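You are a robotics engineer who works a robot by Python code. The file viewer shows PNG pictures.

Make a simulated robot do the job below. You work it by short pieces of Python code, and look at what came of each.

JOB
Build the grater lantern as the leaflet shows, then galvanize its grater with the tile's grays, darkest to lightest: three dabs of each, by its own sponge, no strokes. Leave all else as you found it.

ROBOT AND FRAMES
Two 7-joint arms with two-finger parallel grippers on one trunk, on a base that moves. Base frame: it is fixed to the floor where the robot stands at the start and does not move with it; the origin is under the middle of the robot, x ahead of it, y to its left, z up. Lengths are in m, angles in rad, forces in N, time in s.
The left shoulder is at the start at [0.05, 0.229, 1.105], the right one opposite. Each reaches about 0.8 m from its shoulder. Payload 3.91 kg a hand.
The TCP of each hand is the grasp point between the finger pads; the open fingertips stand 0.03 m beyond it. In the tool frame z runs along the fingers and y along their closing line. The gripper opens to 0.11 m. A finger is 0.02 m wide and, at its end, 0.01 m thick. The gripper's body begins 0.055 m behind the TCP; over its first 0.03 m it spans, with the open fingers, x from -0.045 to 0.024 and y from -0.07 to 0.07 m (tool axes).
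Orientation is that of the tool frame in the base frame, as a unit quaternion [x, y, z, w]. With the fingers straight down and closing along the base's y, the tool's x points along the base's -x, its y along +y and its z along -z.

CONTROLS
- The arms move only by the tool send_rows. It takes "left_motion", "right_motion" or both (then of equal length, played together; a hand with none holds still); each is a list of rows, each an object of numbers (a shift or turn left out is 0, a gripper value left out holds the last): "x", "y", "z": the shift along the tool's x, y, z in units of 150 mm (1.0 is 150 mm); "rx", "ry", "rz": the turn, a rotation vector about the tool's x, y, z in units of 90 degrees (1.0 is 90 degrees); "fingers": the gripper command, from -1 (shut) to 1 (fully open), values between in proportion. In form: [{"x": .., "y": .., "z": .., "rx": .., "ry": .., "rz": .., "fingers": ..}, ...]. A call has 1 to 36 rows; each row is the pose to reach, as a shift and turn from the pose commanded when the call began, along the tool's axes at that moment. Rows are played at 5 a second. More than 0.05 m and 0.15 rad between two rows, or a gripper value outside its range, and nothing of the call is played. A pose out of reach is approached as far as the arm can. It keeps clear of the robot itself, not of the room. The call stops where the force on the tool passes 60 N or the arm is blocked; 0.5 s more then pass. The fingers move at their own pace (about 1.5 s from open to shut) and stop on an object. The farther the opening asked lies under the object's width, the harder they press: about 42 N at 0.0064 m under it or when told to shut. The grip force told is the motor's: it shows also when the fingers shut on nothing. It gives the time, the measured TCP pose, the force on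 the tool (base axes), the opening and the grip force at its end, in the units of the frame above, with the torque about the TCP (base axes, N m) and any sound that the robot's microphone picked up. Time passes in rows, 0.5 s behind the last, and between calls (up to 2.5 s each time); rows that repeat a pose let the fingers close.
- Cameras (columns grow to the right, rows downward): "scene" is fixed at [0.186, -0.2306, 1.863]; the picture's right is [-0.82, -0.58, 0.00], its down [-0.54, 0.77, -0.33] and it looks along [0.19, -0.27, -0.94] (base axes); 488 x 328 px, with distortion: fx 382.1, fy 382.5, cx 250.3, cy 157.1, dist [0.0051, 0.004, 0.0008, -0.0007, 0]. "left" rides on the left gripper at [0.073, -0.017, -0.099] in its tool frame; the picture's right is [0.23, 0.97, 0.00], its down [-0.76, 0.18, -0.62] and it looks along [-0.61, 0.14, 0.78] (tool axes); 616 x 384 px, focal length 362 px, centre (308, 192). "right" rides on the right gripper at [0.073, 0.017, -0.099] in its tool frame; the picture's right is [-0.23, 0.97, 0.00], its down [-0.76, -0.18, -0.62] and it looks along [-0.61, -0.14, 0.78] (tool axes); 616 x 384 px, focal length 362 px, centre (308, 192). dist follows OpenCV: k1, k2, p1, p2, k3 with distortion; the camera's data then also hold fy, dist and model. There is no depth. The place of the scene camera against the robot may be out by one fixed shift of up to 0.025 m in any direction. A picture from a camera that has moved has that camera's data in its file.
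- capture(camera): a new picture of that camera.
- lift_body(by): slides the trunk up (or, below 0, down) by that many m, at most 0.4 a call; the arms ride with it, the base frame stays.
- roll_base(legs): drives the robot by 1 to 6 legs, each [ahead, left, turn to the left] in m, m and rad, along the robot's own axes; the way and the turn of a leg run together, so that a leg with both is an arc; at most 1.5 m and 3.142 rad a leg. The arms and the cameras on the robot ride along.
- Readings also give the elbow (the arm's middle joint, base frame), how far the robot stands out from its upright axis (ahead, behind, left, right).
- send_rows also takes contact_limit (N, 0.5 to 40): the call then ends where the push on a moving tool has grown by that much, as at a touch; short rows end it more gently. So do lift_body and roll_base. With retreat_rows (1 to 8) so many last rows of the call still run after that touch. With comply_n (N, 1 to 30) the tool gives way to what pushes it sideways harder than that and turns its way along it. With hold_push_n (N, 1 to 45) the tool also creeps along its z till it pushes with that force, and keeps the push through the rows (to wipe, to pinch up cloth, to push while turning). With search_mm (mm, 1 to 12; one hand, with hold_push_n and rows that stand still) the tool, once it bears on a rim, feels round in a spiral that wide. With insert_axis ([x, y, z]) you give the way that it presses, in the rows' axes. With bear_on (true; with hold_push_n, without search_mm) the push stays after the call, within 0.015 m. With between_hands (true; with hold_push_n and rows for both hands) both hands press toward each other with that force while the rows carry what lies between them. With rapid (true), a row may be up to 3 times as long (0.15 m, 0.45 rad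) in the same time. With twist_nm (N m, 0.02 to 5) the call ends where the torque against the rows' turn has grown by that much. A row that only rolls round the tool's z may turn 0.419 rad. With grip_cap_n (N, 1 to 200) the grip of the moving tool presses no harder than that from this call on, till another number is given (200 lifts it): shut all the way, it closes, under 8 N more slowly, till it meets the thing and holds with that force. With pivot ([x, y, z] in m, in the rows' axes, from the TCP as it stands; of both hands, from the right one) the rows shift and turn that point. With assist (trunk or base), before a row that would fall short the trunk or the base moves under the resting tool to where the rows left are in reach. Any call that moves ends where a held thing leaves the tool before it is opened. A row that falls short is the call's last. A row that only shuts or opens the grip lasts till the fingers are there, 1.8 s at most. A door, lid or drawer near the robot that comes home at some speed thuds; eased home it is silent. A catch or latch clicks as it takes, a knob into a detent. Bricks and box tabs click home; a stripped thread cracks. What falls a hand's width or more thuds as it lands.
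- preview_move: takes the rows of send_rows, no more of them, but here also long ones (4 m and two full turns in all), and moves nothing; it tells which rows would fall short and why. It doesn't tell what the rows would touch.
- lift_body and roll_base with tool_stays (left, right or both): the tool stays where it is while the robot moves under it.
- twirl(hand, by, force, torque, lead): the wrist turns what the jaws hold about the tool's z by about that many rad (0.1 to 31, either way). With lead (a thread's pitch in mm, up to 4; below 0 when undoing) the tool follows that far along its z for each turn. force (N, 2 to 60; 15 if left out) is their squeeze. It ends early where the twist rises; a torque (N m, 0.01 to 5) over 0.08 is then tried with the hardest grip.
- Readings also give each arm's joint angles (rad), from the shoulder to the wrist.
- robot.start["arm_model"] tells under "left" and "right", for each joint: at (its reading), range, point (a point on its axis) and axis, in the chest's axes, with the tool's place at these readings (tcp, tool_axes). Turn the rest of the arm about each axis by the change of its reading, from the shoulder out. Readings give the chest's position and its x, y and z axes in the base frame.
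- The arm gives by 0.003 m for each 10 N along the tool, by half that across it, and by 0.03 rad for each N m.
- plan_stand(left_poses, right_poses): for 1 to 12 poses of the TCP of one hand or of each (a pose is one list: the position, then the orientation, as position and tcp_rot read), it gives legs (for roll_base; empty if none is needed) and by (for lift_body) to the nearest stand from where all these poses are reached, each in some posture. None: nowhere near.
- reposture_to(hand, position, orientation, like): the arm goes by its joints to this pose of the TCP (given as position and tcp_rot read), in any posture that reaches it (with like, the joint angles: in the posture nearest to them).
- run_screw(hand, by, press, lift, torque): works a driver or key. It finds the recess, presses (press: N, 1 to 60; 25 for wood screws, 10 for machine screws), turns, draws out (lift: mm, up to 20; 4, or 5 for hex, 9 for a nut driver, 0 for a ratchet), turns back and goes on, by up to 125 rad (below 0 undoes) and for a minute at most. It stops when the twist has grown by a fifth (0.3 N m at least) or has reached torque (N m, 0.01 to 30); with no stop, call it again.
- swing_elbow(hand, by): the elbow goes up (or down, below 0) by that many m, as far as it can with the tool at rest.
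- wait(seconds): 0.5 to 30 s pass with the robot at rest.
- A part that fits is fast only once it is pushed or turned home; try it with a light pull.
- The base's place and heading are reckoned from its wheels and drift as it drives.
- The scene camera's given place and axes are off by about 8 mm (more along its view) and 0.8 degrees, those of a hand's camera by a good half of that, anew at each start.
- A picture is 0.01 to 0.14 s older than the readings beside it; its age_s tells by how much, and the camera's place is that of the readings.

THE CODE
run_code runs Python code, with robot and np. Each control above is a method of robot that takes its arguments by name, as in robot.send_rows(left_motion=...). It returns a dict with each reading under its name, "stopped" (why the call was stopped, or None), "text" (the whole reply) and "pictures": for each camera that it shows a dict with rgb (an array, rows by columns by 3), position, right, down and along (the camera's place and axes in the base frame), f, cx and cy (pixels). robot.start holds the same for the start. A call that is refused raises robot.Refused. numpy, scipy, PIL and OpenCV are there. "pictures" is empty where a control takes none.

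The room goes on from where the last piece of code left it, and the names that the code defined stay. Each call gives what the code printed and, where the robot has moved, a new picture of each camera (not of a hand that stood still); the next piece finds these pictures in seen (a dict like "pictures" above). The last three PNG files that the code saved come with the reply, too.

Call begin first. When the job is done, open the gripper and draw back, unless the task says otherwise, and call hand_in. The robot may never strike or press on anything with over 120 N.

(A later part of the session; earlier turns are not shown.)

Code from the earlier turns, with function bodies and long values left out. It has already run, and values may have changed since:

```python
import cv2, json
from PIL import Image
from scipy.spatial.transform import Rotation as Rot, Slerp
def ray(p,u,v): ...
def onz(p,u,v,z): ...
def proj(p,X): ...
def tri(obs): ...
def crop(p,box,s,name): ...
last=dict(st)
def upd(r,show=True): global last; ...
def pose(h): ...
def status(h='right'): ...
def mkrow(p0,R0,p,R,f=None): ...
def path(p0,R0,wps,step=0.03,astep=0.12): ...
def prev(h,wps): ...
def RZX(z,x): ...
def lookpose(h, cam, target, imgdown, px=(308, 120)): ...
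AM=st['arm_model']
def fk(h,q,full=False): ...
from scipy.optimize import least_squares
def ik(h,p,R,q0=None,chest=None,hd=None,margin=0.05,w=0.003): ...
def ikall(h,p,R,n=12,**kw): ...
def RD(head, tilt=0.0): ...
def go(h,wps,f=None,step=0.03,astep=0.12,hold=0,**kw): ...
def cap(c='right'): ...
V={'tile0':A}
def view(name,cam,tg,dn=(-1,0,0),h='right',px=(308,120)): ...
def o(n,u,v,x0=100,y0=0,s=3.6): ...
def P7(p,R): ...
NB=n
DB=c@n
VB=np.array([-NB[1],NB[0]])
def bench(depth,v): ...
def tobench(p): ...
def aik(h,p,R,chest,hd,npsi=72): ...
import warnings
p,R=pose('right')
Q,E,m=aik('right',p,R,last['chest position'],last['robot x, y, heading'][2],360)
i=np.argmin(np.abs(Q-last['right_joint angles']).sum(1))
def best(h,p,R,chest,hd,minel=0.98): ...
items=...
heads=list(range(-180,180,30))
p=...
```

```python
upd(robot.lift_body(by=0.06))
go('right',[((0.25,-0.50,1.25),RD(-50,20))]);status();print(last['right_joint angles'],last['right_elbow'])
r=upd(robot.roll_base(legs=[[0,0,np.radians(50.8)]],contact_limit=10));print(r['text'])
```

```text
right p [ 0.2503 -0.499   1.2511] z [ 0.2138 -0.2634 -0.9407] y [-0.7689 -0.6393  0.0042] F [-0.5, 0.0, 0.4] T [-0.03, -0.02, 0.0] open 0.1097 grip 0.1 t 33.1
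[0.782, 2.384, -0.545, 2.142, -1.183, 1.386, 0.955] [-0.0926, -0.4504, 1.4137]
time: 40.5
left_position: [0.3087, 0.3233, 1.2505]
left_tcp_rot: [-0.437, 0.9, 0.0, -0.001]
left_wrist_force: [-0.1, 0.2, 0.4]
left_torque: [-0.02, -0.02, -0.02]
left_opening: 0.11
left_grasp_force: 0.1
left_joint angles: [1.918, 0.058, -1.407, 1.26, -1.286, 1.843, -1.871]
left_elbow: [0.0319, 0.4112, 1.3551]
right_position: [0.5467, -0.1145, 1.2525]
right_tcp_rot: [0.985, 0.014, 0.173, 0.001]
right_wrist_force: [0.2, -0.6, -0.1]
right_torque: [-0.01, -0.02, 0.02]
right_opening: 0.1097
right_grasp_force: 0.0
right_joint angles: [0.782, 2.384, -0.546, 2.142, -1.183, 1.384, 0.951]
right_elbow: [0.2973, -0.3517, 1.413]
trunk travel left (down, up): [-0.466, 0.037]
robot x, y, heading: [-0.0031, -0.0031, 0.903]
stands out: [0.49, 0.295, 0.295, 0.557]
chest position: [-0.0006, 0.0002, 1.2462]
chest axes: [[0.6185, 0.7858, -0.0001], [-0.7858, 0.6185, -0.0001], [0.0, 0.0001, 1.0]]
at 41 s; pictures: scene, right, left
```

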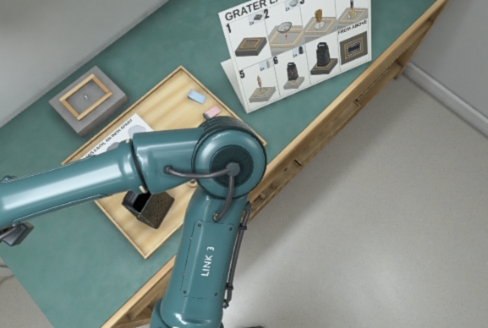

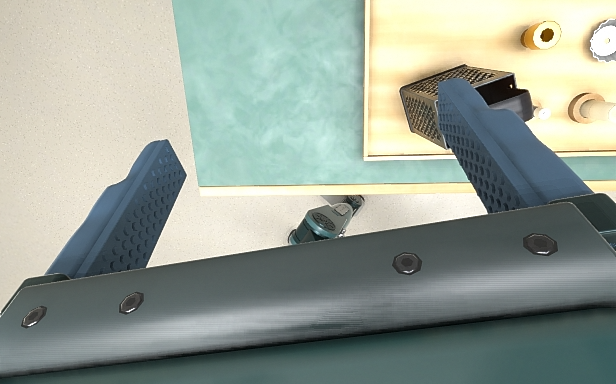

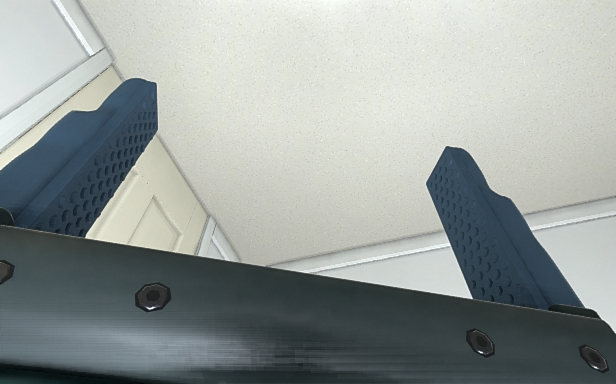

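```python
def drive_to(xy,hd=None,**kw):
    x,y,h=last['robot x, y, heading'];d=Rot.from_euler('z',-h).apply([xy[0]-x,xy[1]-y,0])
    legs=[[float(d[0]),float(d[1]),0.0]]
    if hd is not None: legs.append([0,0,float(hd-h)])
    r=upd(robot.roll_base(legs=legs,**kw));print(last['robot x, y, heading'],tobench(last['robot x, y, heading']),last['chest position']);return r
r=drive_to(bench(-0.36,-0.19),contact_limit=10)
if not r['stopped']: r=drive_to(bench(-0.32,-0.19),contact_limit=10)
status()
```

```text
[0.0135, -0.1941, 0.904] [-0.3631 -0.1894] [0.0142, -0.1933, 1.2451]
[0.0561, -0.1957, 0.903] [-0.3208 -0.1842] [0.0555, -0.1994, 1.247]
right p [ 0.602  -0.3115  1.2536] z [ 0.3425  0.0052 -0.9395] y [ 0.0295 -0.9996  0.0052] F [-0.5, 0.6, 0.7] T [0.0, 0.0, -0.02] open 0.1097 grip 0.1 t 46.5
at 46 s; pictures: scene, right, left
```

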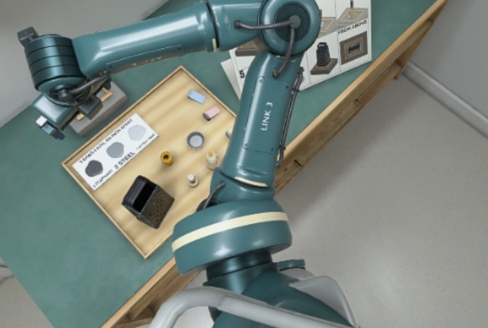

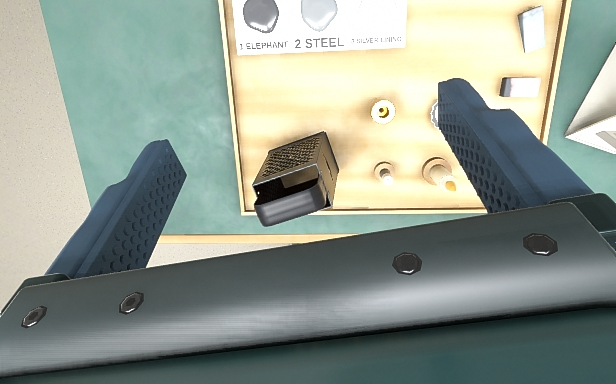

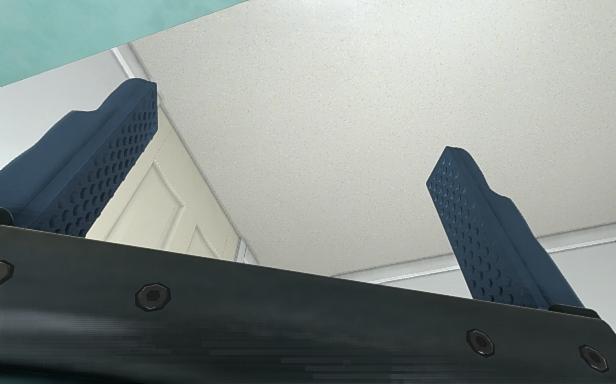

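```python
def cap(c='right'):
    r=robot.capture(camera=c);upd(r);P=dict(r['pictures'][c])
    if c!='scene' and c+'_position' in r: P['tcp']=np.array(r[c+'_position']);P['quat']=np.array(r[c+'_tcp_rot'])
    elif c!='scene': P['tcp'],R=pose(c);P['quat']=R.as_quat()
    return P
def rel(P):
    R=Rot.from_quat(P['quat']);M=np.c_[P['right'],P['down'],P['along']]
    return R.inv().apply(P['position']-P['tcp']),(R.inv()*Rot.from_matrix(M)).as_rotvec()
V['g0']=cap();print(rel(V['g0']))
print(robot.capture(camera='right')['text'])
for nm,p,R in [('g1',(0.60,-0.26,1.17),RD(0,10)),('g2',(0.52,-0.40,1.15),RD(70,45)),('g3',(0.66,-0.36,1.12),RD(10,15))]:
    prev('right',[(p,R)]);go('right',[(p,R)]);V[nm]=cap();print(rel(V[nm]),last['right_joint angles'],last['right_elbow'])
for i,n in enumerate(['g1','g2','g3']): crop(V[n],(100,0,520,260),3.6,'abc'[i]+'.png')
```

```text
(array([ 0.0736,  0.0193, -0.0968]), array([-0.4795, -0.6029,  1.723 ]))
taken
every row is in reach
(array([ 0.0731,  0.0168, -0.0994]), array([-0.4776, -0.6027,  1.7233])) [0.585, 2.147, -0.52, 2.164, -1.265, 1.36, 1.183] [0.4307, -0.5237, 1.3906]
right hand would fall short: row 6 (row 6: joint 2, 6 at its end (1 is at the shoulder); short by 0.025 m and 0.192 rad; another posture of the arm reaches the last pose; with assist the robot looks for a place from which the rows are in reach)
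(array([ 0.0711,  0.0181, -0.0982]), array([-0.4786, -0.6029,  1.7241])) [2.543, 2.564, -1.398, 2.3, -1.395, 1.997, -0.295] [0.3257, -0.5281, 1.0415]
every row is in reach
(array([ 0.0731,  0.017 , -0.0985]), array([-0.4799, -0.605 ,  1.7239])) [1.943, 2.058, -1.585, 2.019, -1.759, 1.724, 0.648] [0.4143, -0.5688, 1.1994]
at 53 s; pictures: scene, right, a.png, b.png, c.png
```

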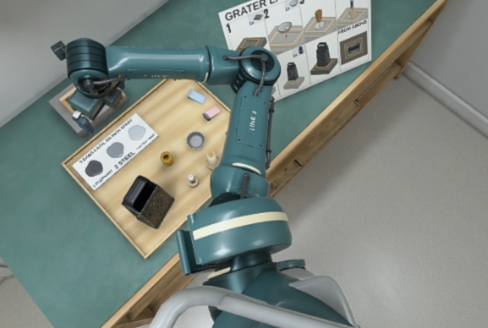

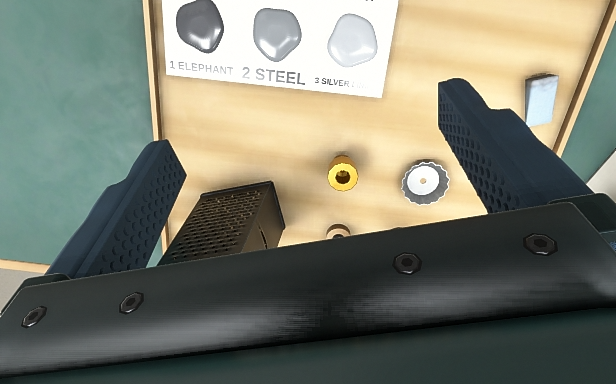

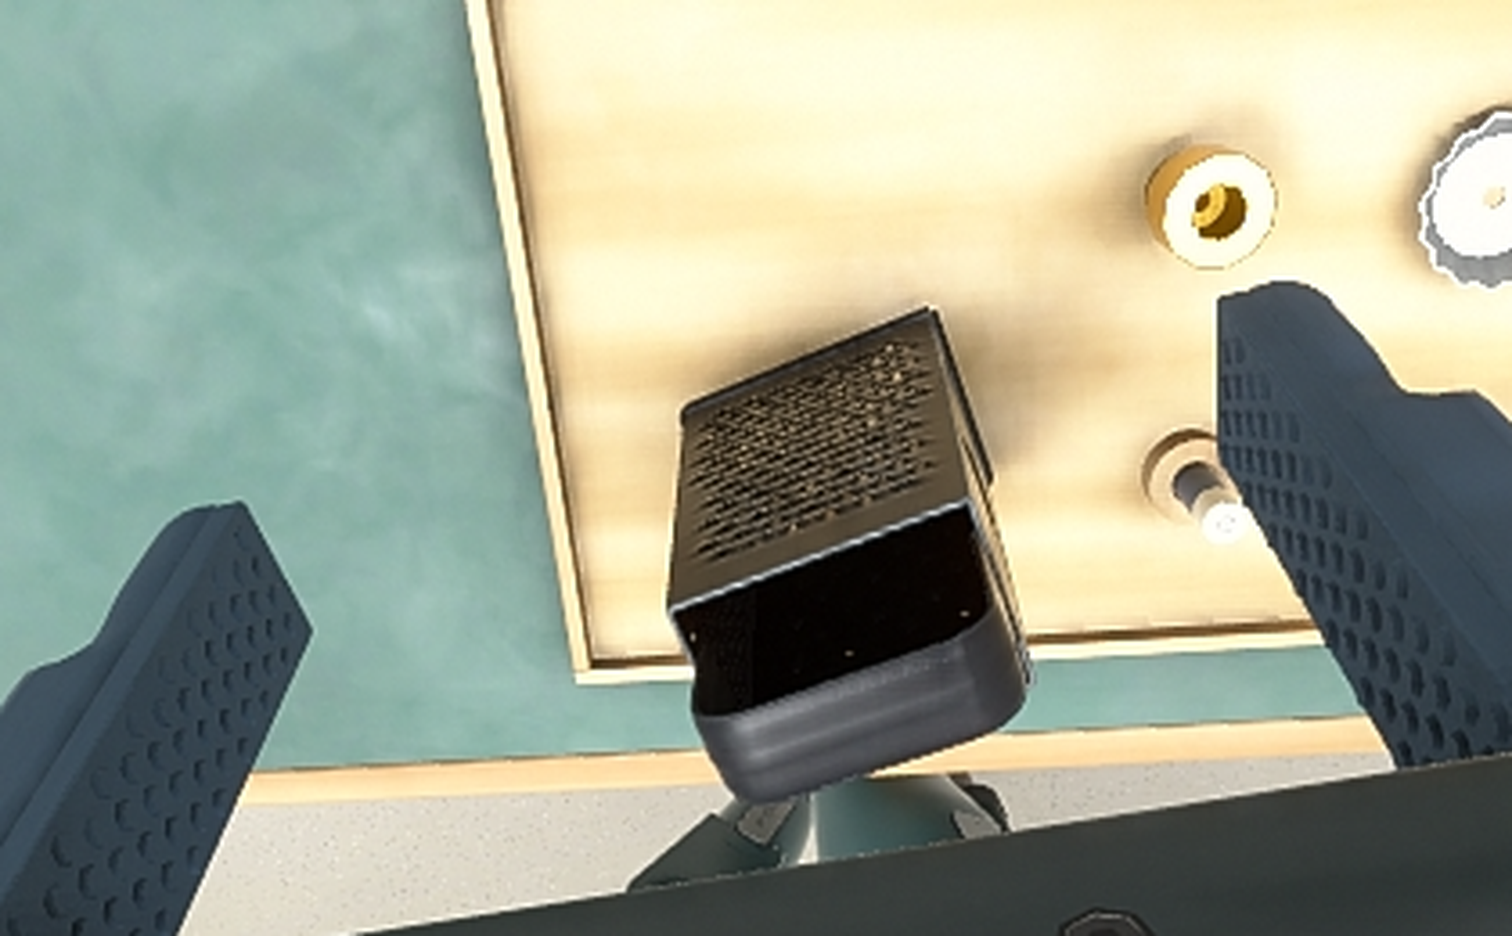

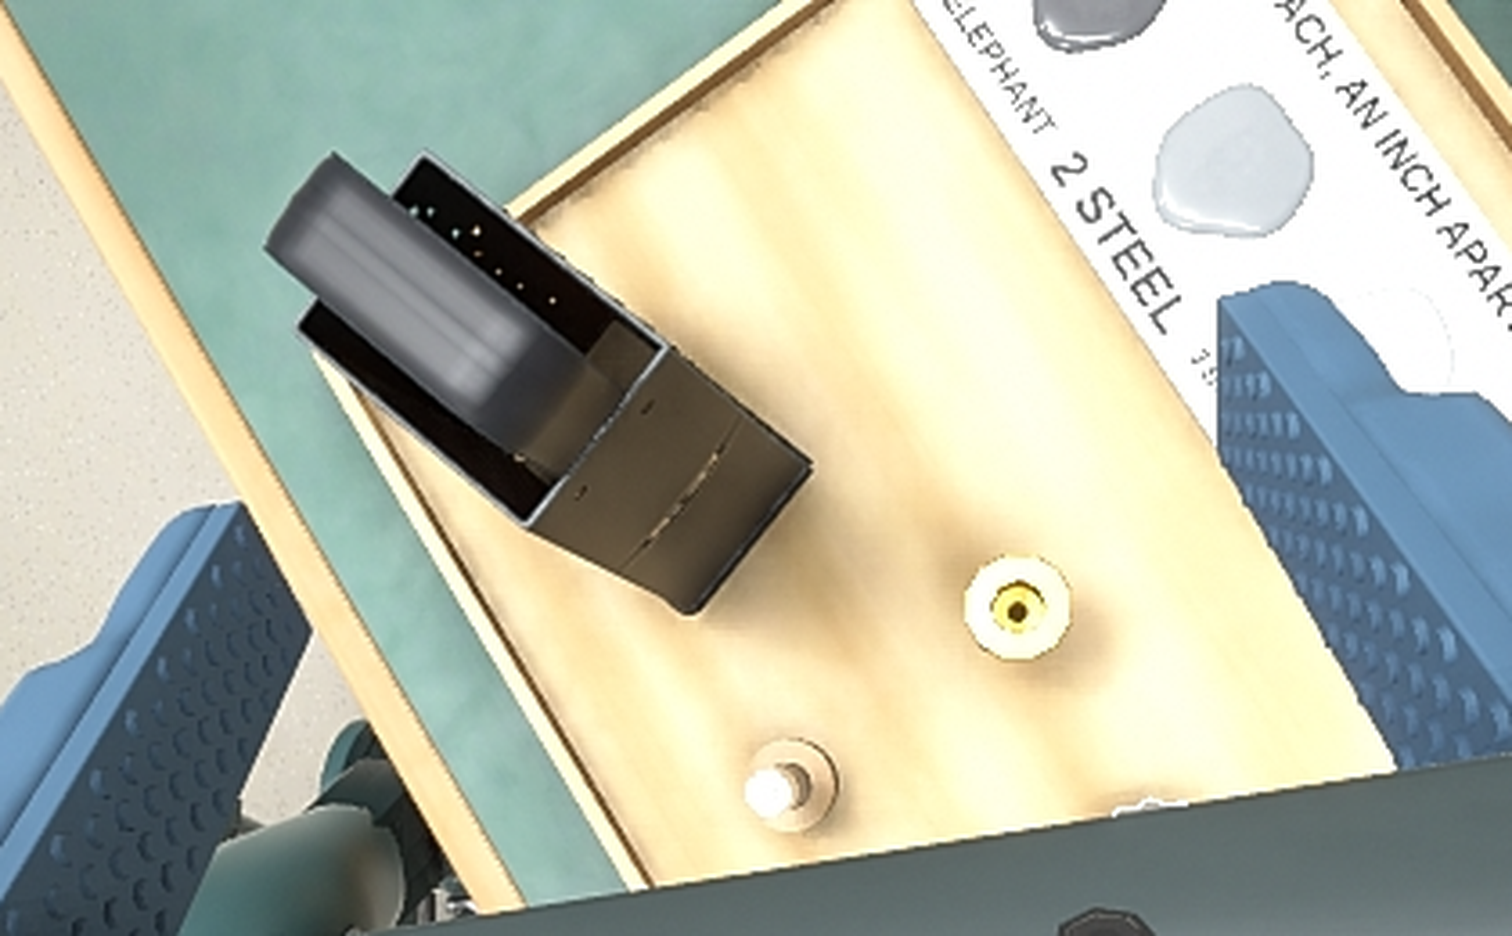

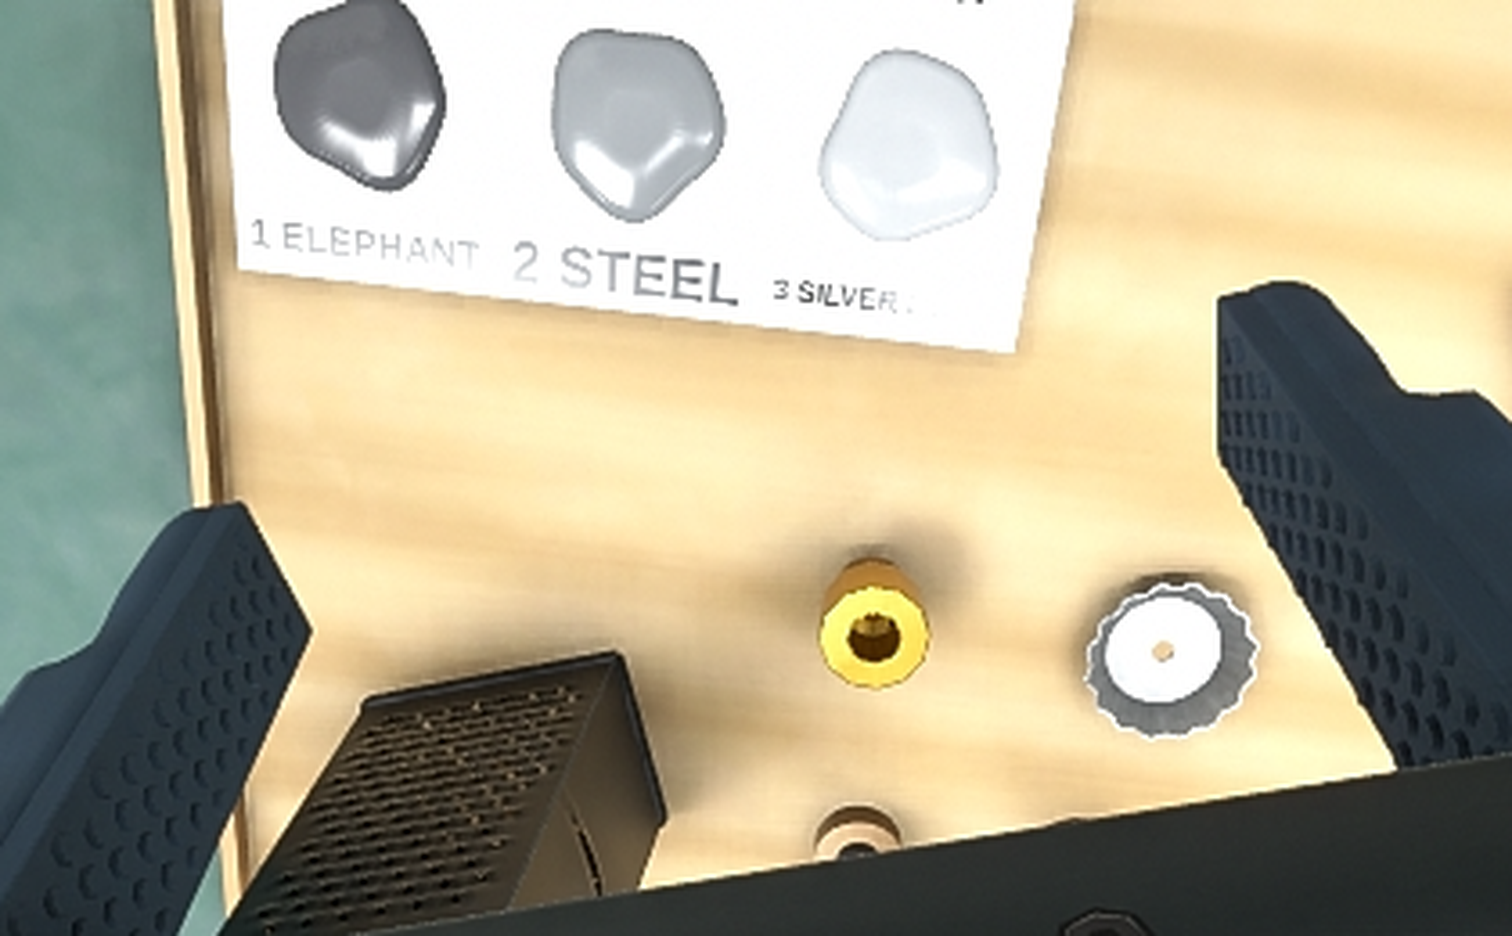

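```python
T={'top_far_r':[o('g1',968,498),o('g2',668,347)],'top_far_l':[o('g1',668,610),o('g2',425,152)],
'bot_far_r':[o('g1',935,307),o('g2',813,465),o('g3',620,651)],'bot_far_l':[o('g1',680,412),o('g3',365,698)],'bot_near_r':[o('g2',692,616),o('g3',666,822),o('g1',996,480)],
'brass':[o('g1',1218,210),o('g2',1018,607),o('g3',874,636)],'batt':[o('g1',1225,521),o('g2',768,790)],'tin':[o('g1',1494,196),o('g3',1162,650)],
'handle':[o('g1',742,795),o('g2',264,248)]}
for k,v in T.items(): print(k,tri(v))
print(onz(V['g2'],*o('g2',528,526)[1:],0.99),onz(V['g2'],*o('g2',296,329)[1:],0.99))
```

```text
top_far_r (array([ 0.544 , -0.2909,  0.9939]), [0.0014, 0.0014])
top_far_l (array([ 0.5311, -0.2168,  0.9944]), [0.0014, 0.0014])
bot_far_r (array([ 0.5526, -0.2974,  0.8451]), [0.0024, 0.002, 0.0009])
bot_far_l (array([ 0.5388, -0.2099,  0.8471]), [0.0, 0.0])
bot_near_r (array([ 0.4895, -0.3083,  0.8455]), [0.0025, 0.0014, 0.0032])
brass (array([ 0.5701, -0.3788,  0.88  ]), [0.0023, 0.0017, 0.0009])
batt (array([ 0.4788, -0.3734,  0.8897]), [0.002, 0.002])
tin (array([ 0.5531, -0.4667,  0.8552]), [0.0001, 0.0001])
handle (array([ 0.495 , -0.2277,  1.0259]), [0.0021, 0.0021])
[ 0.4919 -0.2969  0.99  ] [ 0.4789 -0.2216  0.99  ]
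at 53 s; pictures: none, as the robot has not moved
```

```python
TP=np.array([0.073,0.017,-0.099]);TR=Rot.from_rotvec([-0.4790,-0.6031,1.7237])
def toolpose(P):
    R=Rot.from_matrix(np.c_[P['right'],P['down'],P['along']])*TR.inv()
    return P['position']-R.apply(TP),R
OBS={'grater':((0.513,-0.258,0.94),(0.034,0.046,0.098),9),'candle':((0.468,-0.45,0.89),(0.013,0.013,0.052),0),'batt':((0.479,-0.373,0.866),(0.009,0.009,0.027),0),
'brass':((0.57,-0.379,0.861),(0.016,0.016,0.021),0),'tin':((0.547,-0.471,0.85),(0.026,0.026,0.009),0),'block':((0.875,-0.38,0.858),(0.075,0.086,0.026),-9),
'leaflet':((0.485,-0.895,0.97),(0.11,0.235,0.14),-29.5),'bench':((0.62,-0.6,0.42),(0.305,0.8,0.422),-9.2),'wall':((1.25,-0.4,1.0),(0.15,2,1.0),-9.2)}
def boxd(X,b):
    c,hs,a=b;L=Rot.from_euler('z',-a,degrees=True).apply(X-np.array(c));q=np.abs(L)-np.array(hs)
    return np.linalg.norm(np.maximum(q,0),axis=1)+np.minimum(q.max(1),0)
def grid(xs,ys,zs): return np.array([[x,y,z] for x in xs for y in ys for z in zs])
def handpts(op):
    F=np.vstack([grid([-.01,0,.01],[s*op/2,s*(op/2+.011)],np.linspace(-.0,.03,4)) for s in (1,-1)]+[grid([-.011,0,.011],[s*op/2,s*(op/2+.02)],np.linspace(-.055,-.01,5)) for s in (1,-1)])
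    B=grid(np.linspace(-.045,.024,6),np.linspace(-.07,.07,11),[-.055,-.07,-.085])
    B2=grid(np.linspace(-.05,.045,6),np.linspace(-.072,.072,9),[-.1,-.125])
    Wp=np.array([[.05*np.cos(a),.05*np.sin(a),z] for a in np.linspace(0,6.28,10) for z in (-.15,-.19,-.235)])
    Cm=grid([.055,.095],[-.005,.04],[-.085,-.135])
    return np.vstack([F,B,B2,Wp,Cm])
def clear(p,R,op=0.11,skip=()):
    X=R.apply(handpts(op))+np.array(p)
    return min((float(boxd(X,b).min()),k) for k,b in OBS.items() if k not in skip)
def check(h,wps,op=None,skip=(),verbose=True):
    p0,R0=pose(h);P=path(p0,R0,wps,0.015,0.08);op=last[h+'_opening'] if op is None else op
    c=min(clear(p,R,op,skip) for p,R in P)
    P=path(p0,R0,wps,0.04,0.15);n=0
    while n<min(36,len(P)) and (R0.inv()*P[n][1]).magnitude()<3.0: n+=1
    t=robot.preview_move(**{h+'_motion':[mkrow(p0,R0,p,R) for p,R in P[:n]]})['text']
    ok='every row is in reach' in t
    if verbose or not ok: print('clear %.3f %s |'%c,t,'' if n==len(P) else '(part)')
    return ok,c
def sgo(wps,h='right',minc=0.01,skip=(),op=None,**kw):
    ok,c=check(h,wps,op,skip,verbose=False)
    if not ok or c[0]<minc: raise RuntimeError('guard: %s %s'%(ok,c))
    r=go(h,wps,**kw)
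    if last[h+'_elbow'][2]<1.1: print('LOW ELBOW',last[h+'_elbow'])
    return r
chest=last['chest position'];hd=last['robot x, y, heading'][2]
def aim(tg,dist,R,px=(308,115)):
    Rc=R*TR;d=Rc.apply([(px[0]-308)/362.1,(px[1]-192)/362.1,1]);d/=np.linalg.norm(d)
    return np.array(tg)-d*dist-R.apply(TP)
def RDS(head,tilt,side=0): return RD(head,tilt)*Rot.from_euler('x',side,degrees=True)
tc=(0.715,-0.315,0.847)
CV=[(10,15,0,0.26),(10,35,0,0.22),(10,55,0,0.28),(50,30,0,0.24),(90,25,0,0.26),(120,20,0,0.24),(85,45,0,0.3),(40,10,-20,0.25),(-10,25,20,0.24),(-30,30,0,0.22),(-60,20,0,0.28),(-10,30,-25,0.26),(-10,0,0,0.24)]
for a,t,s,d in CV:
    R=RDS(a,t,s);p=aim(tc,d,R);print(a,t,s,p,clear(p,R),round(best('right',p,R,chest,hd,1.2),2))
```

```text
10 15 0 [ 0.7209 -0.3235  0.9864] (0.08992527925777685, 'block') 0.73
10 35 0 [ 0.6792 -0.3267  0.9402] (0.0054734606433669356, 'grater') 0.43
10 55 0 [ 0.6225 -0.3429  0.974 ] (-0.01546747618566163, 'grater') 0.15
50 30 0 [ 0.701  -0.3431  0.9629] (0.06424658166150571, 'block') 0.57
90 25 0 [ 0.7244 -0.3349  0.985 ] (0.07149122845960999, 'block') 0.73
120 20 0 [ 0.7263 -0.3199  0.9665] (0.05931820898802397, 'block') 0.84
85 45 0 [ 0.7215 -0.3948  1.0075] (0.095719296637659, 'block') 0.63
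40 10 -20 [ 0.7038 -0.279   0.9713] (0.041544025950215696, 'grater') 0.61
-10 25 20 [ 0.691  -0.3579  0.9566] (0.04897953871984222, 'grater') 0.57
-30 30 0 [ 0.6872 -0.3051  0.9431] (0.014791762943225477, 'grater') 0.53
-60 20 0 [ 0.7023 -0.3157  1.006 ] (0.057483942786614964, 'grater') 0.7
-10 30 -25 [ 0.6962 -0.263   0.9754] (0.04397916869537485, 'grater') 0.36
-10 0 0 [ 0.7448 -0.3277  0.9626] (0.07031379817642065, 'block') 0.86
at 53 s; pictures: none, as the robot has not moved
```

```python
CV=[(10,15,0,0.26),(50,30,0,0.24),(85,45,0,0.3),(90,25,0,0.24),(120,20,0,0.24),(80,0,10,0.24),(40,10,-20,0.27),(-10,30,-20,0.28),(-30,28,0,0.27),(-55,20,0,0.28),(-10,25,20,0.26),(-10,0,0,0.24)]
CAL=[]
for a,t,s,d in CV:
    R=RDS(a,t,s);p=aim(tc,d,R)
    try: sgo([(p,R)],minc=0.025)
    except RuntimeError as e: print(a,t,s,e);continue
    robot.wait(seconds=0.5)
    P=cap();CAL.append(P);print(a,t,s,rel(P),last['right_elbow'],toolpose(P)[0]-p)
m=np.vstack([np.hstack([P['rgb'][:260] for P in (CAL+CAL)[i:i+3]]) for i in range(0,12,3)]);Image.fromarray(m).save('a.png')
```

```text
10 15 0 (array([ 0.0721,  0.0173, -0.099 ]), array([-0.4773, -0.6009,  1.7233])) [0.4615, -0.5408, 1.2178] [-0.0003 -0.0004 -0.0021]
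50 30 0 (array([ 0.072 ,  0.0186, -0.0988]), array([-0.4778, -0.6046,  1.7208])) [0.3951, -0.5788, 1.198] [-0.0015 -0.0009 -0.0001]
85 45 0 (array([ 0.072 ,  0.018 , -0.0985]), array([-0.4808, -0.6026,  1.7275])) [0.4123, -0.5649, 1.1645] [0.0008 0.0002 0.0012]
90 25 0 (array([ 0.0718,  0.0181, -0.1006]), array([-0.4744, -0.6034,  1.7264])) [0.459, -0.5436, 1.2008] [-0.0001 -0.0012 -0.0002]
120 20 0 (array([ 0.0719,  0.017 , -0.1001]), array([-0.476 , -0.6054,  1.7225])) [0.4996, -0.5057, 1.2216] [ 0.0012 -0.0027 -0.0011]
80 0 10 (array([ 0.0714,  0.0176, -0.0993]), array([-0.4802, -0.6021,  1.7245])) [0.5423, -0.4457, 1.2492] [ 0.0017 -0.0013  0.0004]
40 10 -20 (array([ 0.0725,  0.0174, -0.096 ]), array([-0.4813, -0.6025,  1.7191])) [0.5008, -0.5023, 1.2268] [ 0.0012 -0.0009 -0.    ]
-10 30 -20 (array([ 0.0733,  0.0177, -0.0968]), array([-0.4788, -0.6059,  1.7184])) [0.5277, -0.4632, 1.2382] [ 0.001  -0.0021 -0.0029]
-30 28 0 (array([ 0.0737,  0.017 , -0.0973]), array([-0.4806, -0.6012,  1.7215])) [0.478, -0.5317, 1.2171] [ 0.     -0.0018 -0.0013]
-55 20 0 (array([ 0.0744,  0.0184, -0.0976]), array([-0.4734, -0.6031,  1.7219])) [0.4968, -0.5106, 1.227] [-0.0003 -0.0012 -0.0005]
-10 25 20 (array([ 0.0743,  0.0192, -0.0989]), array([-0.4782, -0.602 ,  1.7271])) [0.3656, -0.5909, 1.1808] [ 0.0025 -0.0026 -0.0002]
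-10 0 0 (array([ 0.0739,  0.018 , -0.0985]), array([-0.4737, -0.6012,  1.7231])) [0.5117, -0.4947, 1.2295] [ 0.0008  0.0004 -0.0021]
at 78 s; pictures: scene, right, a.png
```

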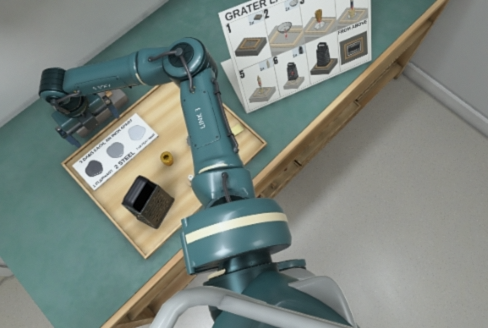

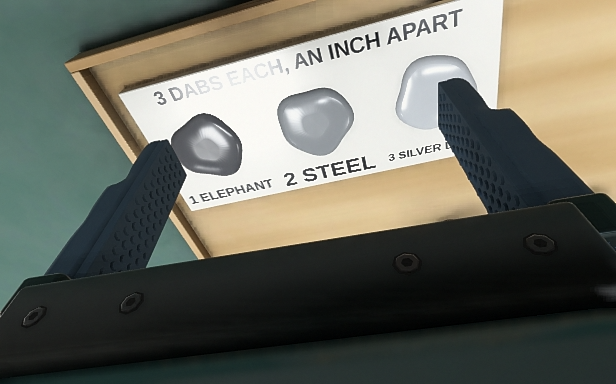

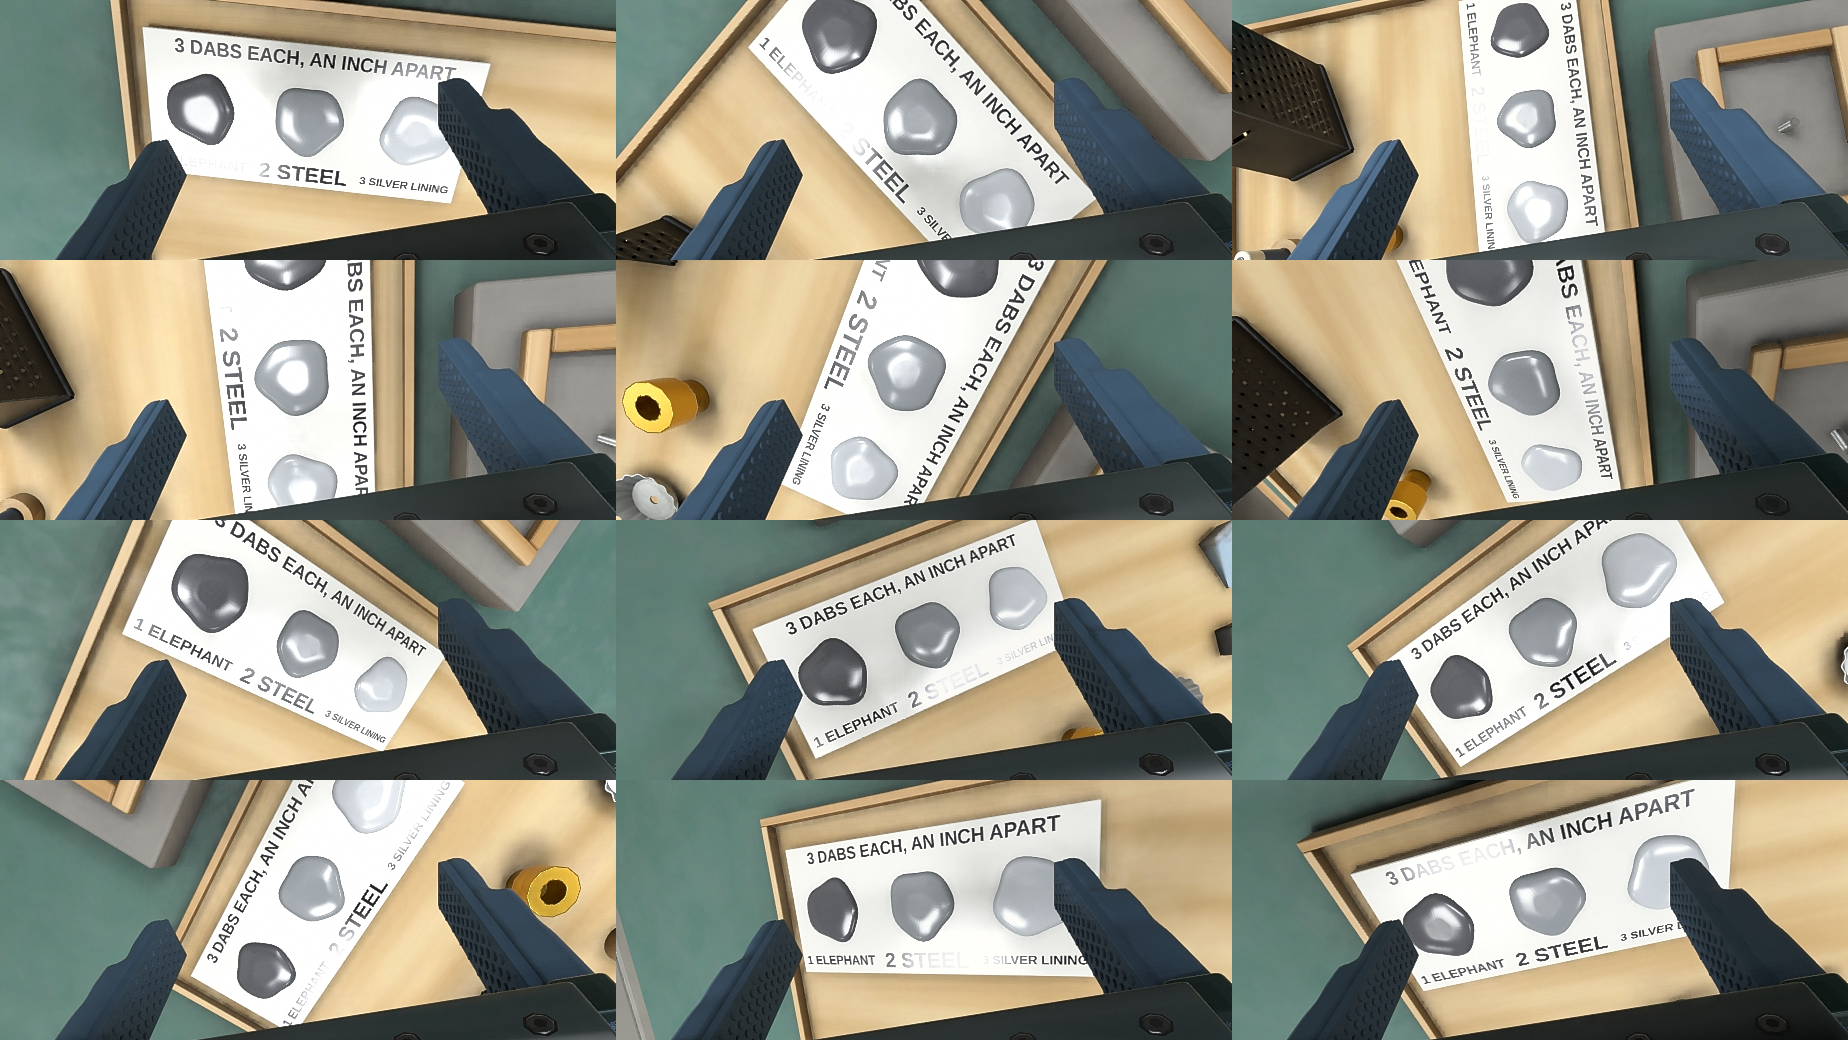

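```python
MASK=np.full((384,616),255,np.uint8)
cv2.fillPoly(MASK,[np.array([(0,300),(40,265),(100,180),(145,135),(172,135),(192,175),(152,260),(484,207),(434,130),(434,75),(465,73),(520,108),(592,190),(616,190),(616,384),(0,384)])],0)
def projN(P,X):
    r=X-P['position'];z=r@P['along'];return np.stack([P['cx']+P['f']*(r@P['right'])/z,P['cy']+P['f']*(r@P['down'])/z],-1)
U3=np.r_[NB,0];V3=np.r_[VB,0];Z3=np.array([0,0,1.])
def rect(P,c,w,h,res,ex=-V3,ey=-U3,mask=True,interp=cv2.INTER_CUBIC):
    xs=(np.arange(w)-w/2)*res;ys=(np.arange(h)-h/2)*res
    X=np.array(c)+xs[None,:,None]*ex+ys[:,None,None]*ey
    uv=projN(P,X).astype(np.float32)
    im=cv2.remap(P['rgb'],uv[...,0],uv[...,1],interp);mk=cv2.remap(MASK,uv[...,0],uv[...,1],cv2.INTER_NEAREST)
    return im,mk,X
RS=[rect(P,tc,700,400,0.0004) for P in CAL]
Image.fromarray(np.vstack([np.hstack([r[0] for r in RS[i:i+3]]) for i in range(0,12,3)])).resize((1575,1200)).save('a.png')
```

```text
at 78 s; pictures: a.png
```

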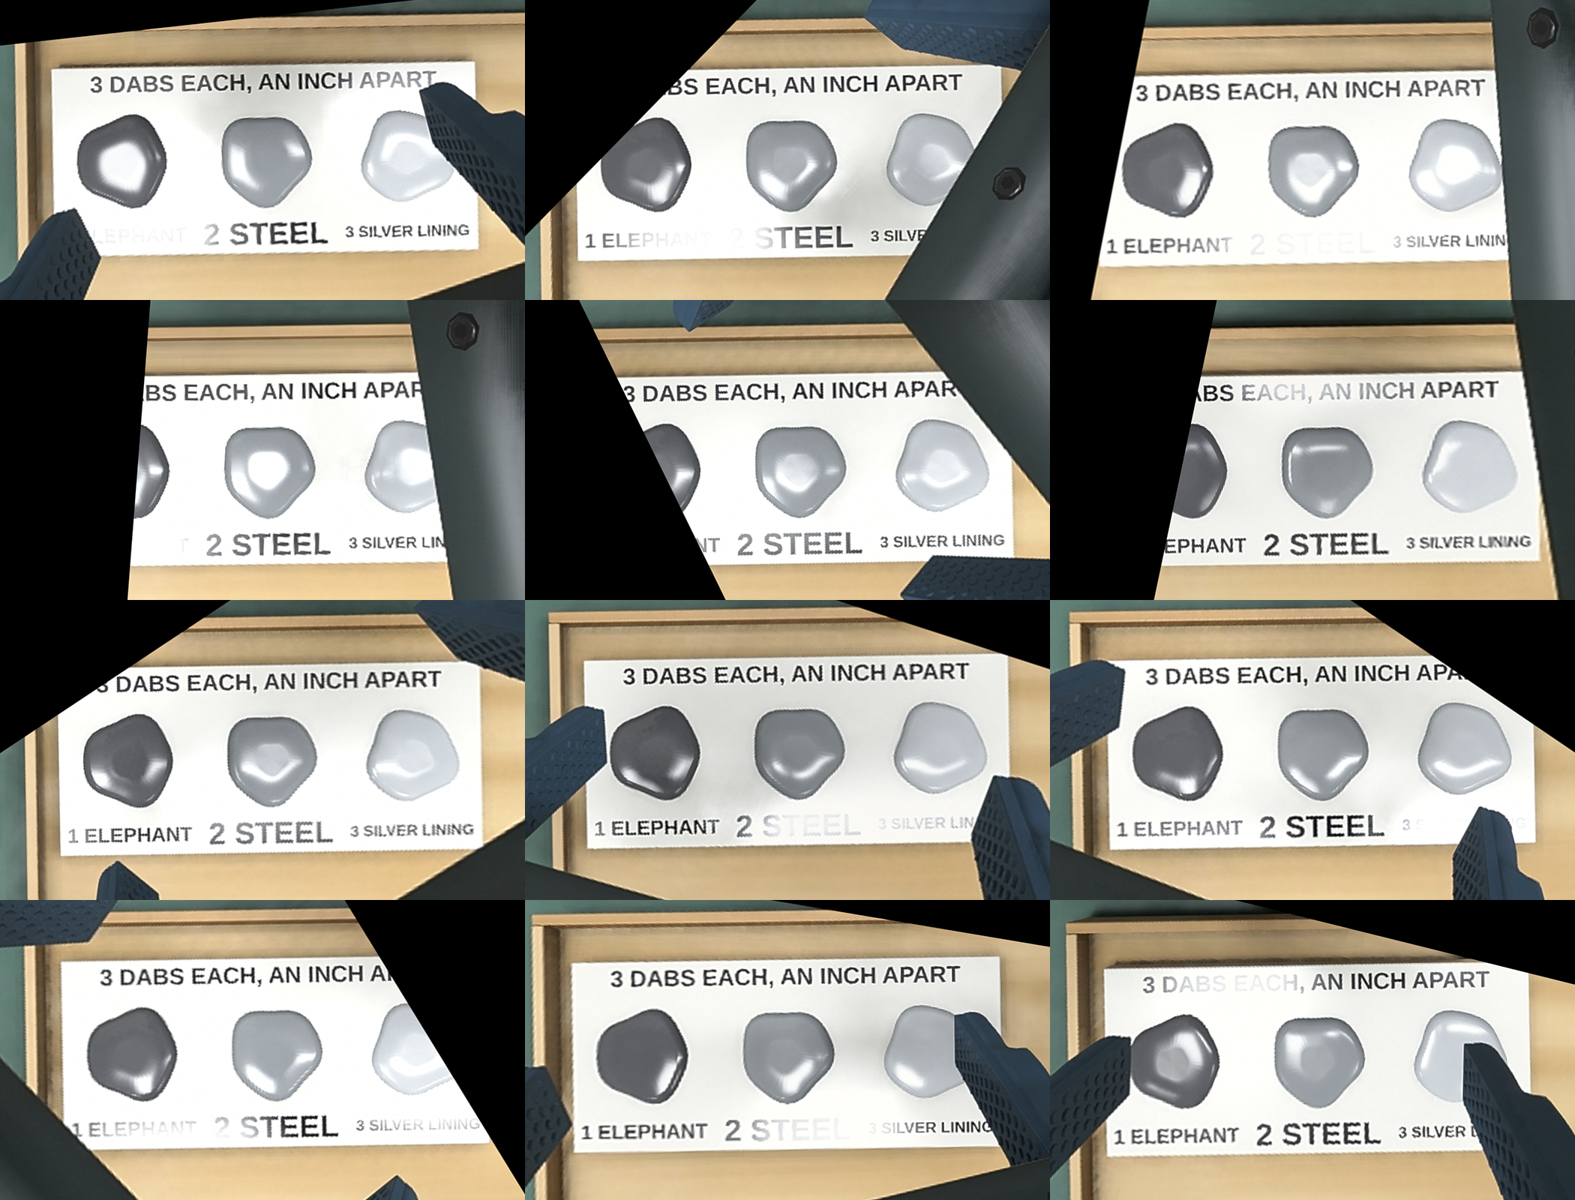

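```python
ref=6;G=[cv2.cvtColor(r[0],cv2.COLOR_RGB2GRAY).astype(np.float32) for r in RS]
G=[cv2.GaussianBlur(g,(0,0),1.0) for g in G]
patches=[(x,110-int((x-150)*0.012)) for x in range(185,580,45)]+[(x,312-int((x-100)*0.012)) for x in range(115,620,45)]
OB=[]
for j,(x,y) in enumerate(patches):
    tpl=G[ref][y-16:y+17,x-24:x+25]
    for i in range(len(CAL)):
        win=G[i][y-16-22:y+17+22,x-24-22:x+25+22];c=cv2.matchTemplate(win,tpl,cv2.TM_CCOEFF_NORMED)
        b,a=np.unravel_index(c.argmax(),c.shape)
        if c.max()<0.88 or not(0<a<44 and 0<b<44): continue
        dx=0.5*(c[b,a-1]-c[b,a+1])/(c[b,a-1]-2*c[b,a]+c[b,a+1]);dy=0.5*(c[b-1,a]-c[b+1,a])/(c[b-1,a]-2*c[b,a]+c[b+1,a])
        xx,yy=x+a-22+dx,y+b-22+dy
        if RS[i][1][int(yy)-16:int(yy)+17,int(xx)-24:int(xx)+25].min()==0: continue
        X=np.array(tc)-(xx-350)*0.0004*V3-(yy-200)*0.0004*U3
        OB.append((i,j,*projN(CAL[i],X)))
OB=np.array(OB);print(len(OB),np.bincount(OB[:,0].astype(int)))
def corr(P,x):
    M=Rot.from_matrix(np.c_[P['right'],P['down'],P['along']]);M2=(M*Rot.from_rotvec(x[3:6])).as_matrix()
    Q=dict(P);Q['position']=P['position']+M.apply(x[:3]);Q['right'],Q['down'],Q['along']=M2.T
    if len(x)>6: Q['f']=P['f']*(1+x[6]);Q['cx']=P['cx']+x[7];Q['cy']=P['cy']+x[8]
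    return Q
X0=np.array([np.array(tc)-(x-350)*0.0004*V3-(y-200)*0.0004*U3 for x,y in patches])
def fit(intr):
    def res(v):
        x=np.r_[v[:6],v[6:9] if intr else [0,-0.5,-0.5]];Xs=np.c_[v[10:].reshape(-1,2),np.full(len(X0),v[9])];r=[]
        for i,P in enumerate(CAL):
            k=OB[:,0]==i;r.append((projN(corr(P,x),Xs[OB[k,1].astype(int)])-OB[k,2:]).ravel())
        return np.r_[np.concatenate(r),v[6]*20,v[7:9]*0.2]
    s=least_squares(res,np.r_[np.zeros(9),0.847,X0[:,:2].ravel()],loss='soft_l1',f_scale=0.5,x_scale='jac')
    r=res(s.x)[:-3].reshape(-1,2);cov=np.linalg.pinv(s.jac.T@s.jac)*r.var()
    print(s.x[:10],'rms',r.std(),'sd',np.sqrt(np.diag(cov))[:10]);return s.x,r
x1,r1=fit(False);x2,r2=fit(True)
oi=np.sort(OB[:,0])
for i in range(12): print(i,r1[oi==i].mean(0),r1[oi==i].std(0))
```

```text
185 [17 11 18 13 13 17 19 17 15 11 17 17]
[ 0.0035  0.0036 -0.0069 -0.003  -0.0015 -0.0003  0.      0.      0.
  0.8546] rms 0.5719456338848253 sd [0.0005 0.0008 0.0022 0.0018 0.0023 0.0076 0.0286 2.8597 2.8597 0.0002]
[ 0.0035  0.0037 -0.0067  0.0011 -0.0026  0.0007 -0.014  -0.8581 -2.9713
  0.8548] rms 0.5675936946090653 sd [0.0005 0.0008 0.0022 0.0046 0.0046 0.0076 0.0096 1.4783 1.9063 0.0002]
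0 [ 1.4058 -0.3509] [0.4235 0.1885]
1 [-0.0393 -0.6825] [0.0722 0.0848]
2 [-0.0201  0.1197] [0.061 0.178]
3 [0.9454 0.5957] [0.2908 0.2675]
4 [-0.4196  0.0504] [0.2351 0.2076]
5 [-0.4937 -1.0221] [0.2008 0.2147]
6 [-0.0447  0.0079] [0.1409 0.1201]
7 [0.7489 0.1969] [0.1957 0.192 ]
8 [-0.4736 -0.2202] [0.0859 0.113 ]
9 [-0.702   0.5819] [0.0648 0.0736]
10 [-0.1721  0.2415] [0.161  0.1087]
11 [0.2022 0.1465] [0.1745 0.2597]
at 78 s; pictures: none, as the robot has not moved
```

```python
XC=np.r_[x1[:6],0,-0.5,-0.5]
def toolcam(x=None):
    M=TR.as_matrix();P=dict(position=TP.copy(),right=M[:,0],down=M[:,1],along=M[:,2],f=362.1,cx=308.,cy=192.)
    return corr(P,XC if x is None else x)
def zoom(P,c,r,s,marks=(),grid=True):
    x0,y0=int(c[0])-r,int(c[1])-r
    M=np.array([[s,0,-x0*s+ (s-1)/2],[0,s,-y0*s+(s-1)/2]],float)
    im=cv2.warpAffine(P['rgb'],M,(2*r*s,2*r*s),flags=cv2.INTER_CUBIC)
    if grid:
        for k in range(2*r):
            if (x0+k)%10==0: cv2.line(im,(k*s+s//2,0),(k*s+s//2,8),(255,0,0),1);cv2.putText(im,str(x0+k),(k*s-8,22),0,0.4,(255,0,0),1)
            if (y0+k)%10==0: cv2.line(im,(0,k*s+s//2),(8,k*s+s//2),(255,0,0),1);cv2.putText(im,str(y0+k),(10,k*s+8),0,0.4,(255,0,0),1)
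    for m in marks:
        q=M@np.r_[m[:2],1];cv2.circle(im,(int(round(q[0]*16)),int(round(q[1]*16))),32,(255,0,255),-1,cv2.LINE_AA,4)
    return im
def save(ims,name='a.png',n=3):
    ims=list(ims)
    if len(ims)>n: ims+= [ims[0]*0]*((-len(ims))%n)
    Image.fromarray(np.vstack([np.hstack(ims[i:i+n]) for i in range(0,len(ims),n)])).save(name)
TC=toolcam();print(TC['position'])
mk=[projN(TC,np.array([x,y,0.03])) for x in (-.01,.01) for y in (-.055,.055)];print(mk)
save([zoom(V['g3'],(165,165),45,8,mk),zoom(V['g3'],(455,110),45,8,mk)])
```

```text
[ 0.0737  0.0207 -0.1066]
[array([190.268 , 173.1282]), array([432.2528, 124.9498]), array([170.547 , 136.4895]), array([431.3141,  80.0105])]
at 78 s; pictures: a.png
```

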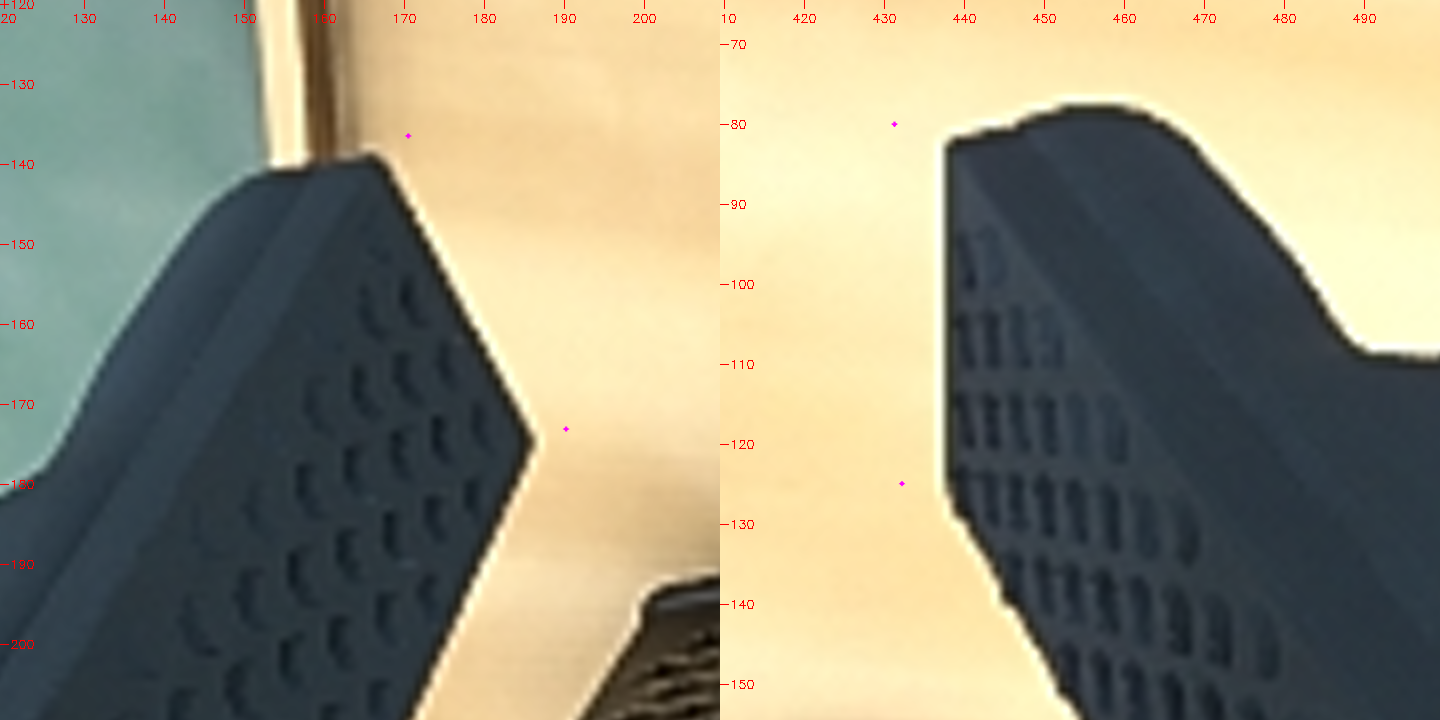

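```python
FC=np.array([(167.0,138.6),(437.6,81.8),(186.6,174.8),(437.6,126.6)])
def fit2(ztsd):
    n=len(CAL)
    def res(v):
        x=np.r_[v[:6],0,-0.5,-0.5];w,zt,zz=v[6:9];dp=v[9:9+3*n].reshape(n,3);Xs=np.c_[v[9+3*n:].reshape(-1,2),np.full(len(X0),zz)];r=[]
        for i,P in enumerate(CAL):
            k=OB[:,0]==i;r.append((projN(corr(P,x),Xs[OB[k,1].astype(int)]+dp[i])-OB[k,2:]).ravel()/0.2)
        F=projN(toolcam(x),np.array([[w,-.05485,zt],[w,.05485,zt],[-w,-.05485,zt],[-w,.05485,zt]]))-FC
        return np.r_[np.concatenate(r),dp.ravel()/0.0005,(w-0.01)/0.0005,(zt-0.03)/ztsd,F.ravel()/0.4]
    s=least_squares(res,np.r_[np.zeros(6),0.01,0.03,0.85,np.zeros(3*n),X0[:,:2].ravel()],x_scale=0.001)
    cov=np.linalg.inv(s.jac.T@s.jac);r=res(s.x)
    print(s.x[:9]*1000,'\n sd',np.sqrt(np.diag(cov))[:9]*1000,'\n F',r[-8:]*0.4,'dp',s.x[9:9+3*n].reshape(n,3).std(0)*1000,s.cost);return s.x
xa=fit2(0.01);xb=fit2(0.0003)
```

```text
[  2.6885   3.2659  -2.4116  -0.4772   1.9806  -5.7551   9.583   28.3528
 854.7007] 
 sd [0.1584 0.3486 0.4433 0.7228 0.8221 1.1965 0.0892 0.4894 0.5079] 
 F [-0.1149 -0.1257 -0.1683  0.0391 -0.1161  0.0993  0.0008 -0.0393] dp [0.3355 0.4705 0.3136] 38.48815881667829
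[  2.6916   2.4874  -1.4758  -1.1631   2.0089  -5.9077   9.5759  29.5487
 854.3782] 
 sd [0.1584 0.218  0.2997 0.6818 0.8227 1.1948 0.0892 0.2557 0.4954] 
 F [-0.1339 -0.3087 -0.1443 -0.1064 -0.1438 -0.1082  0.0075 -0.2104] dp [0.3719 0.5328 0.3052] 42.611159821440594
at 78 s; pictures: none, as the robot has not moved
```

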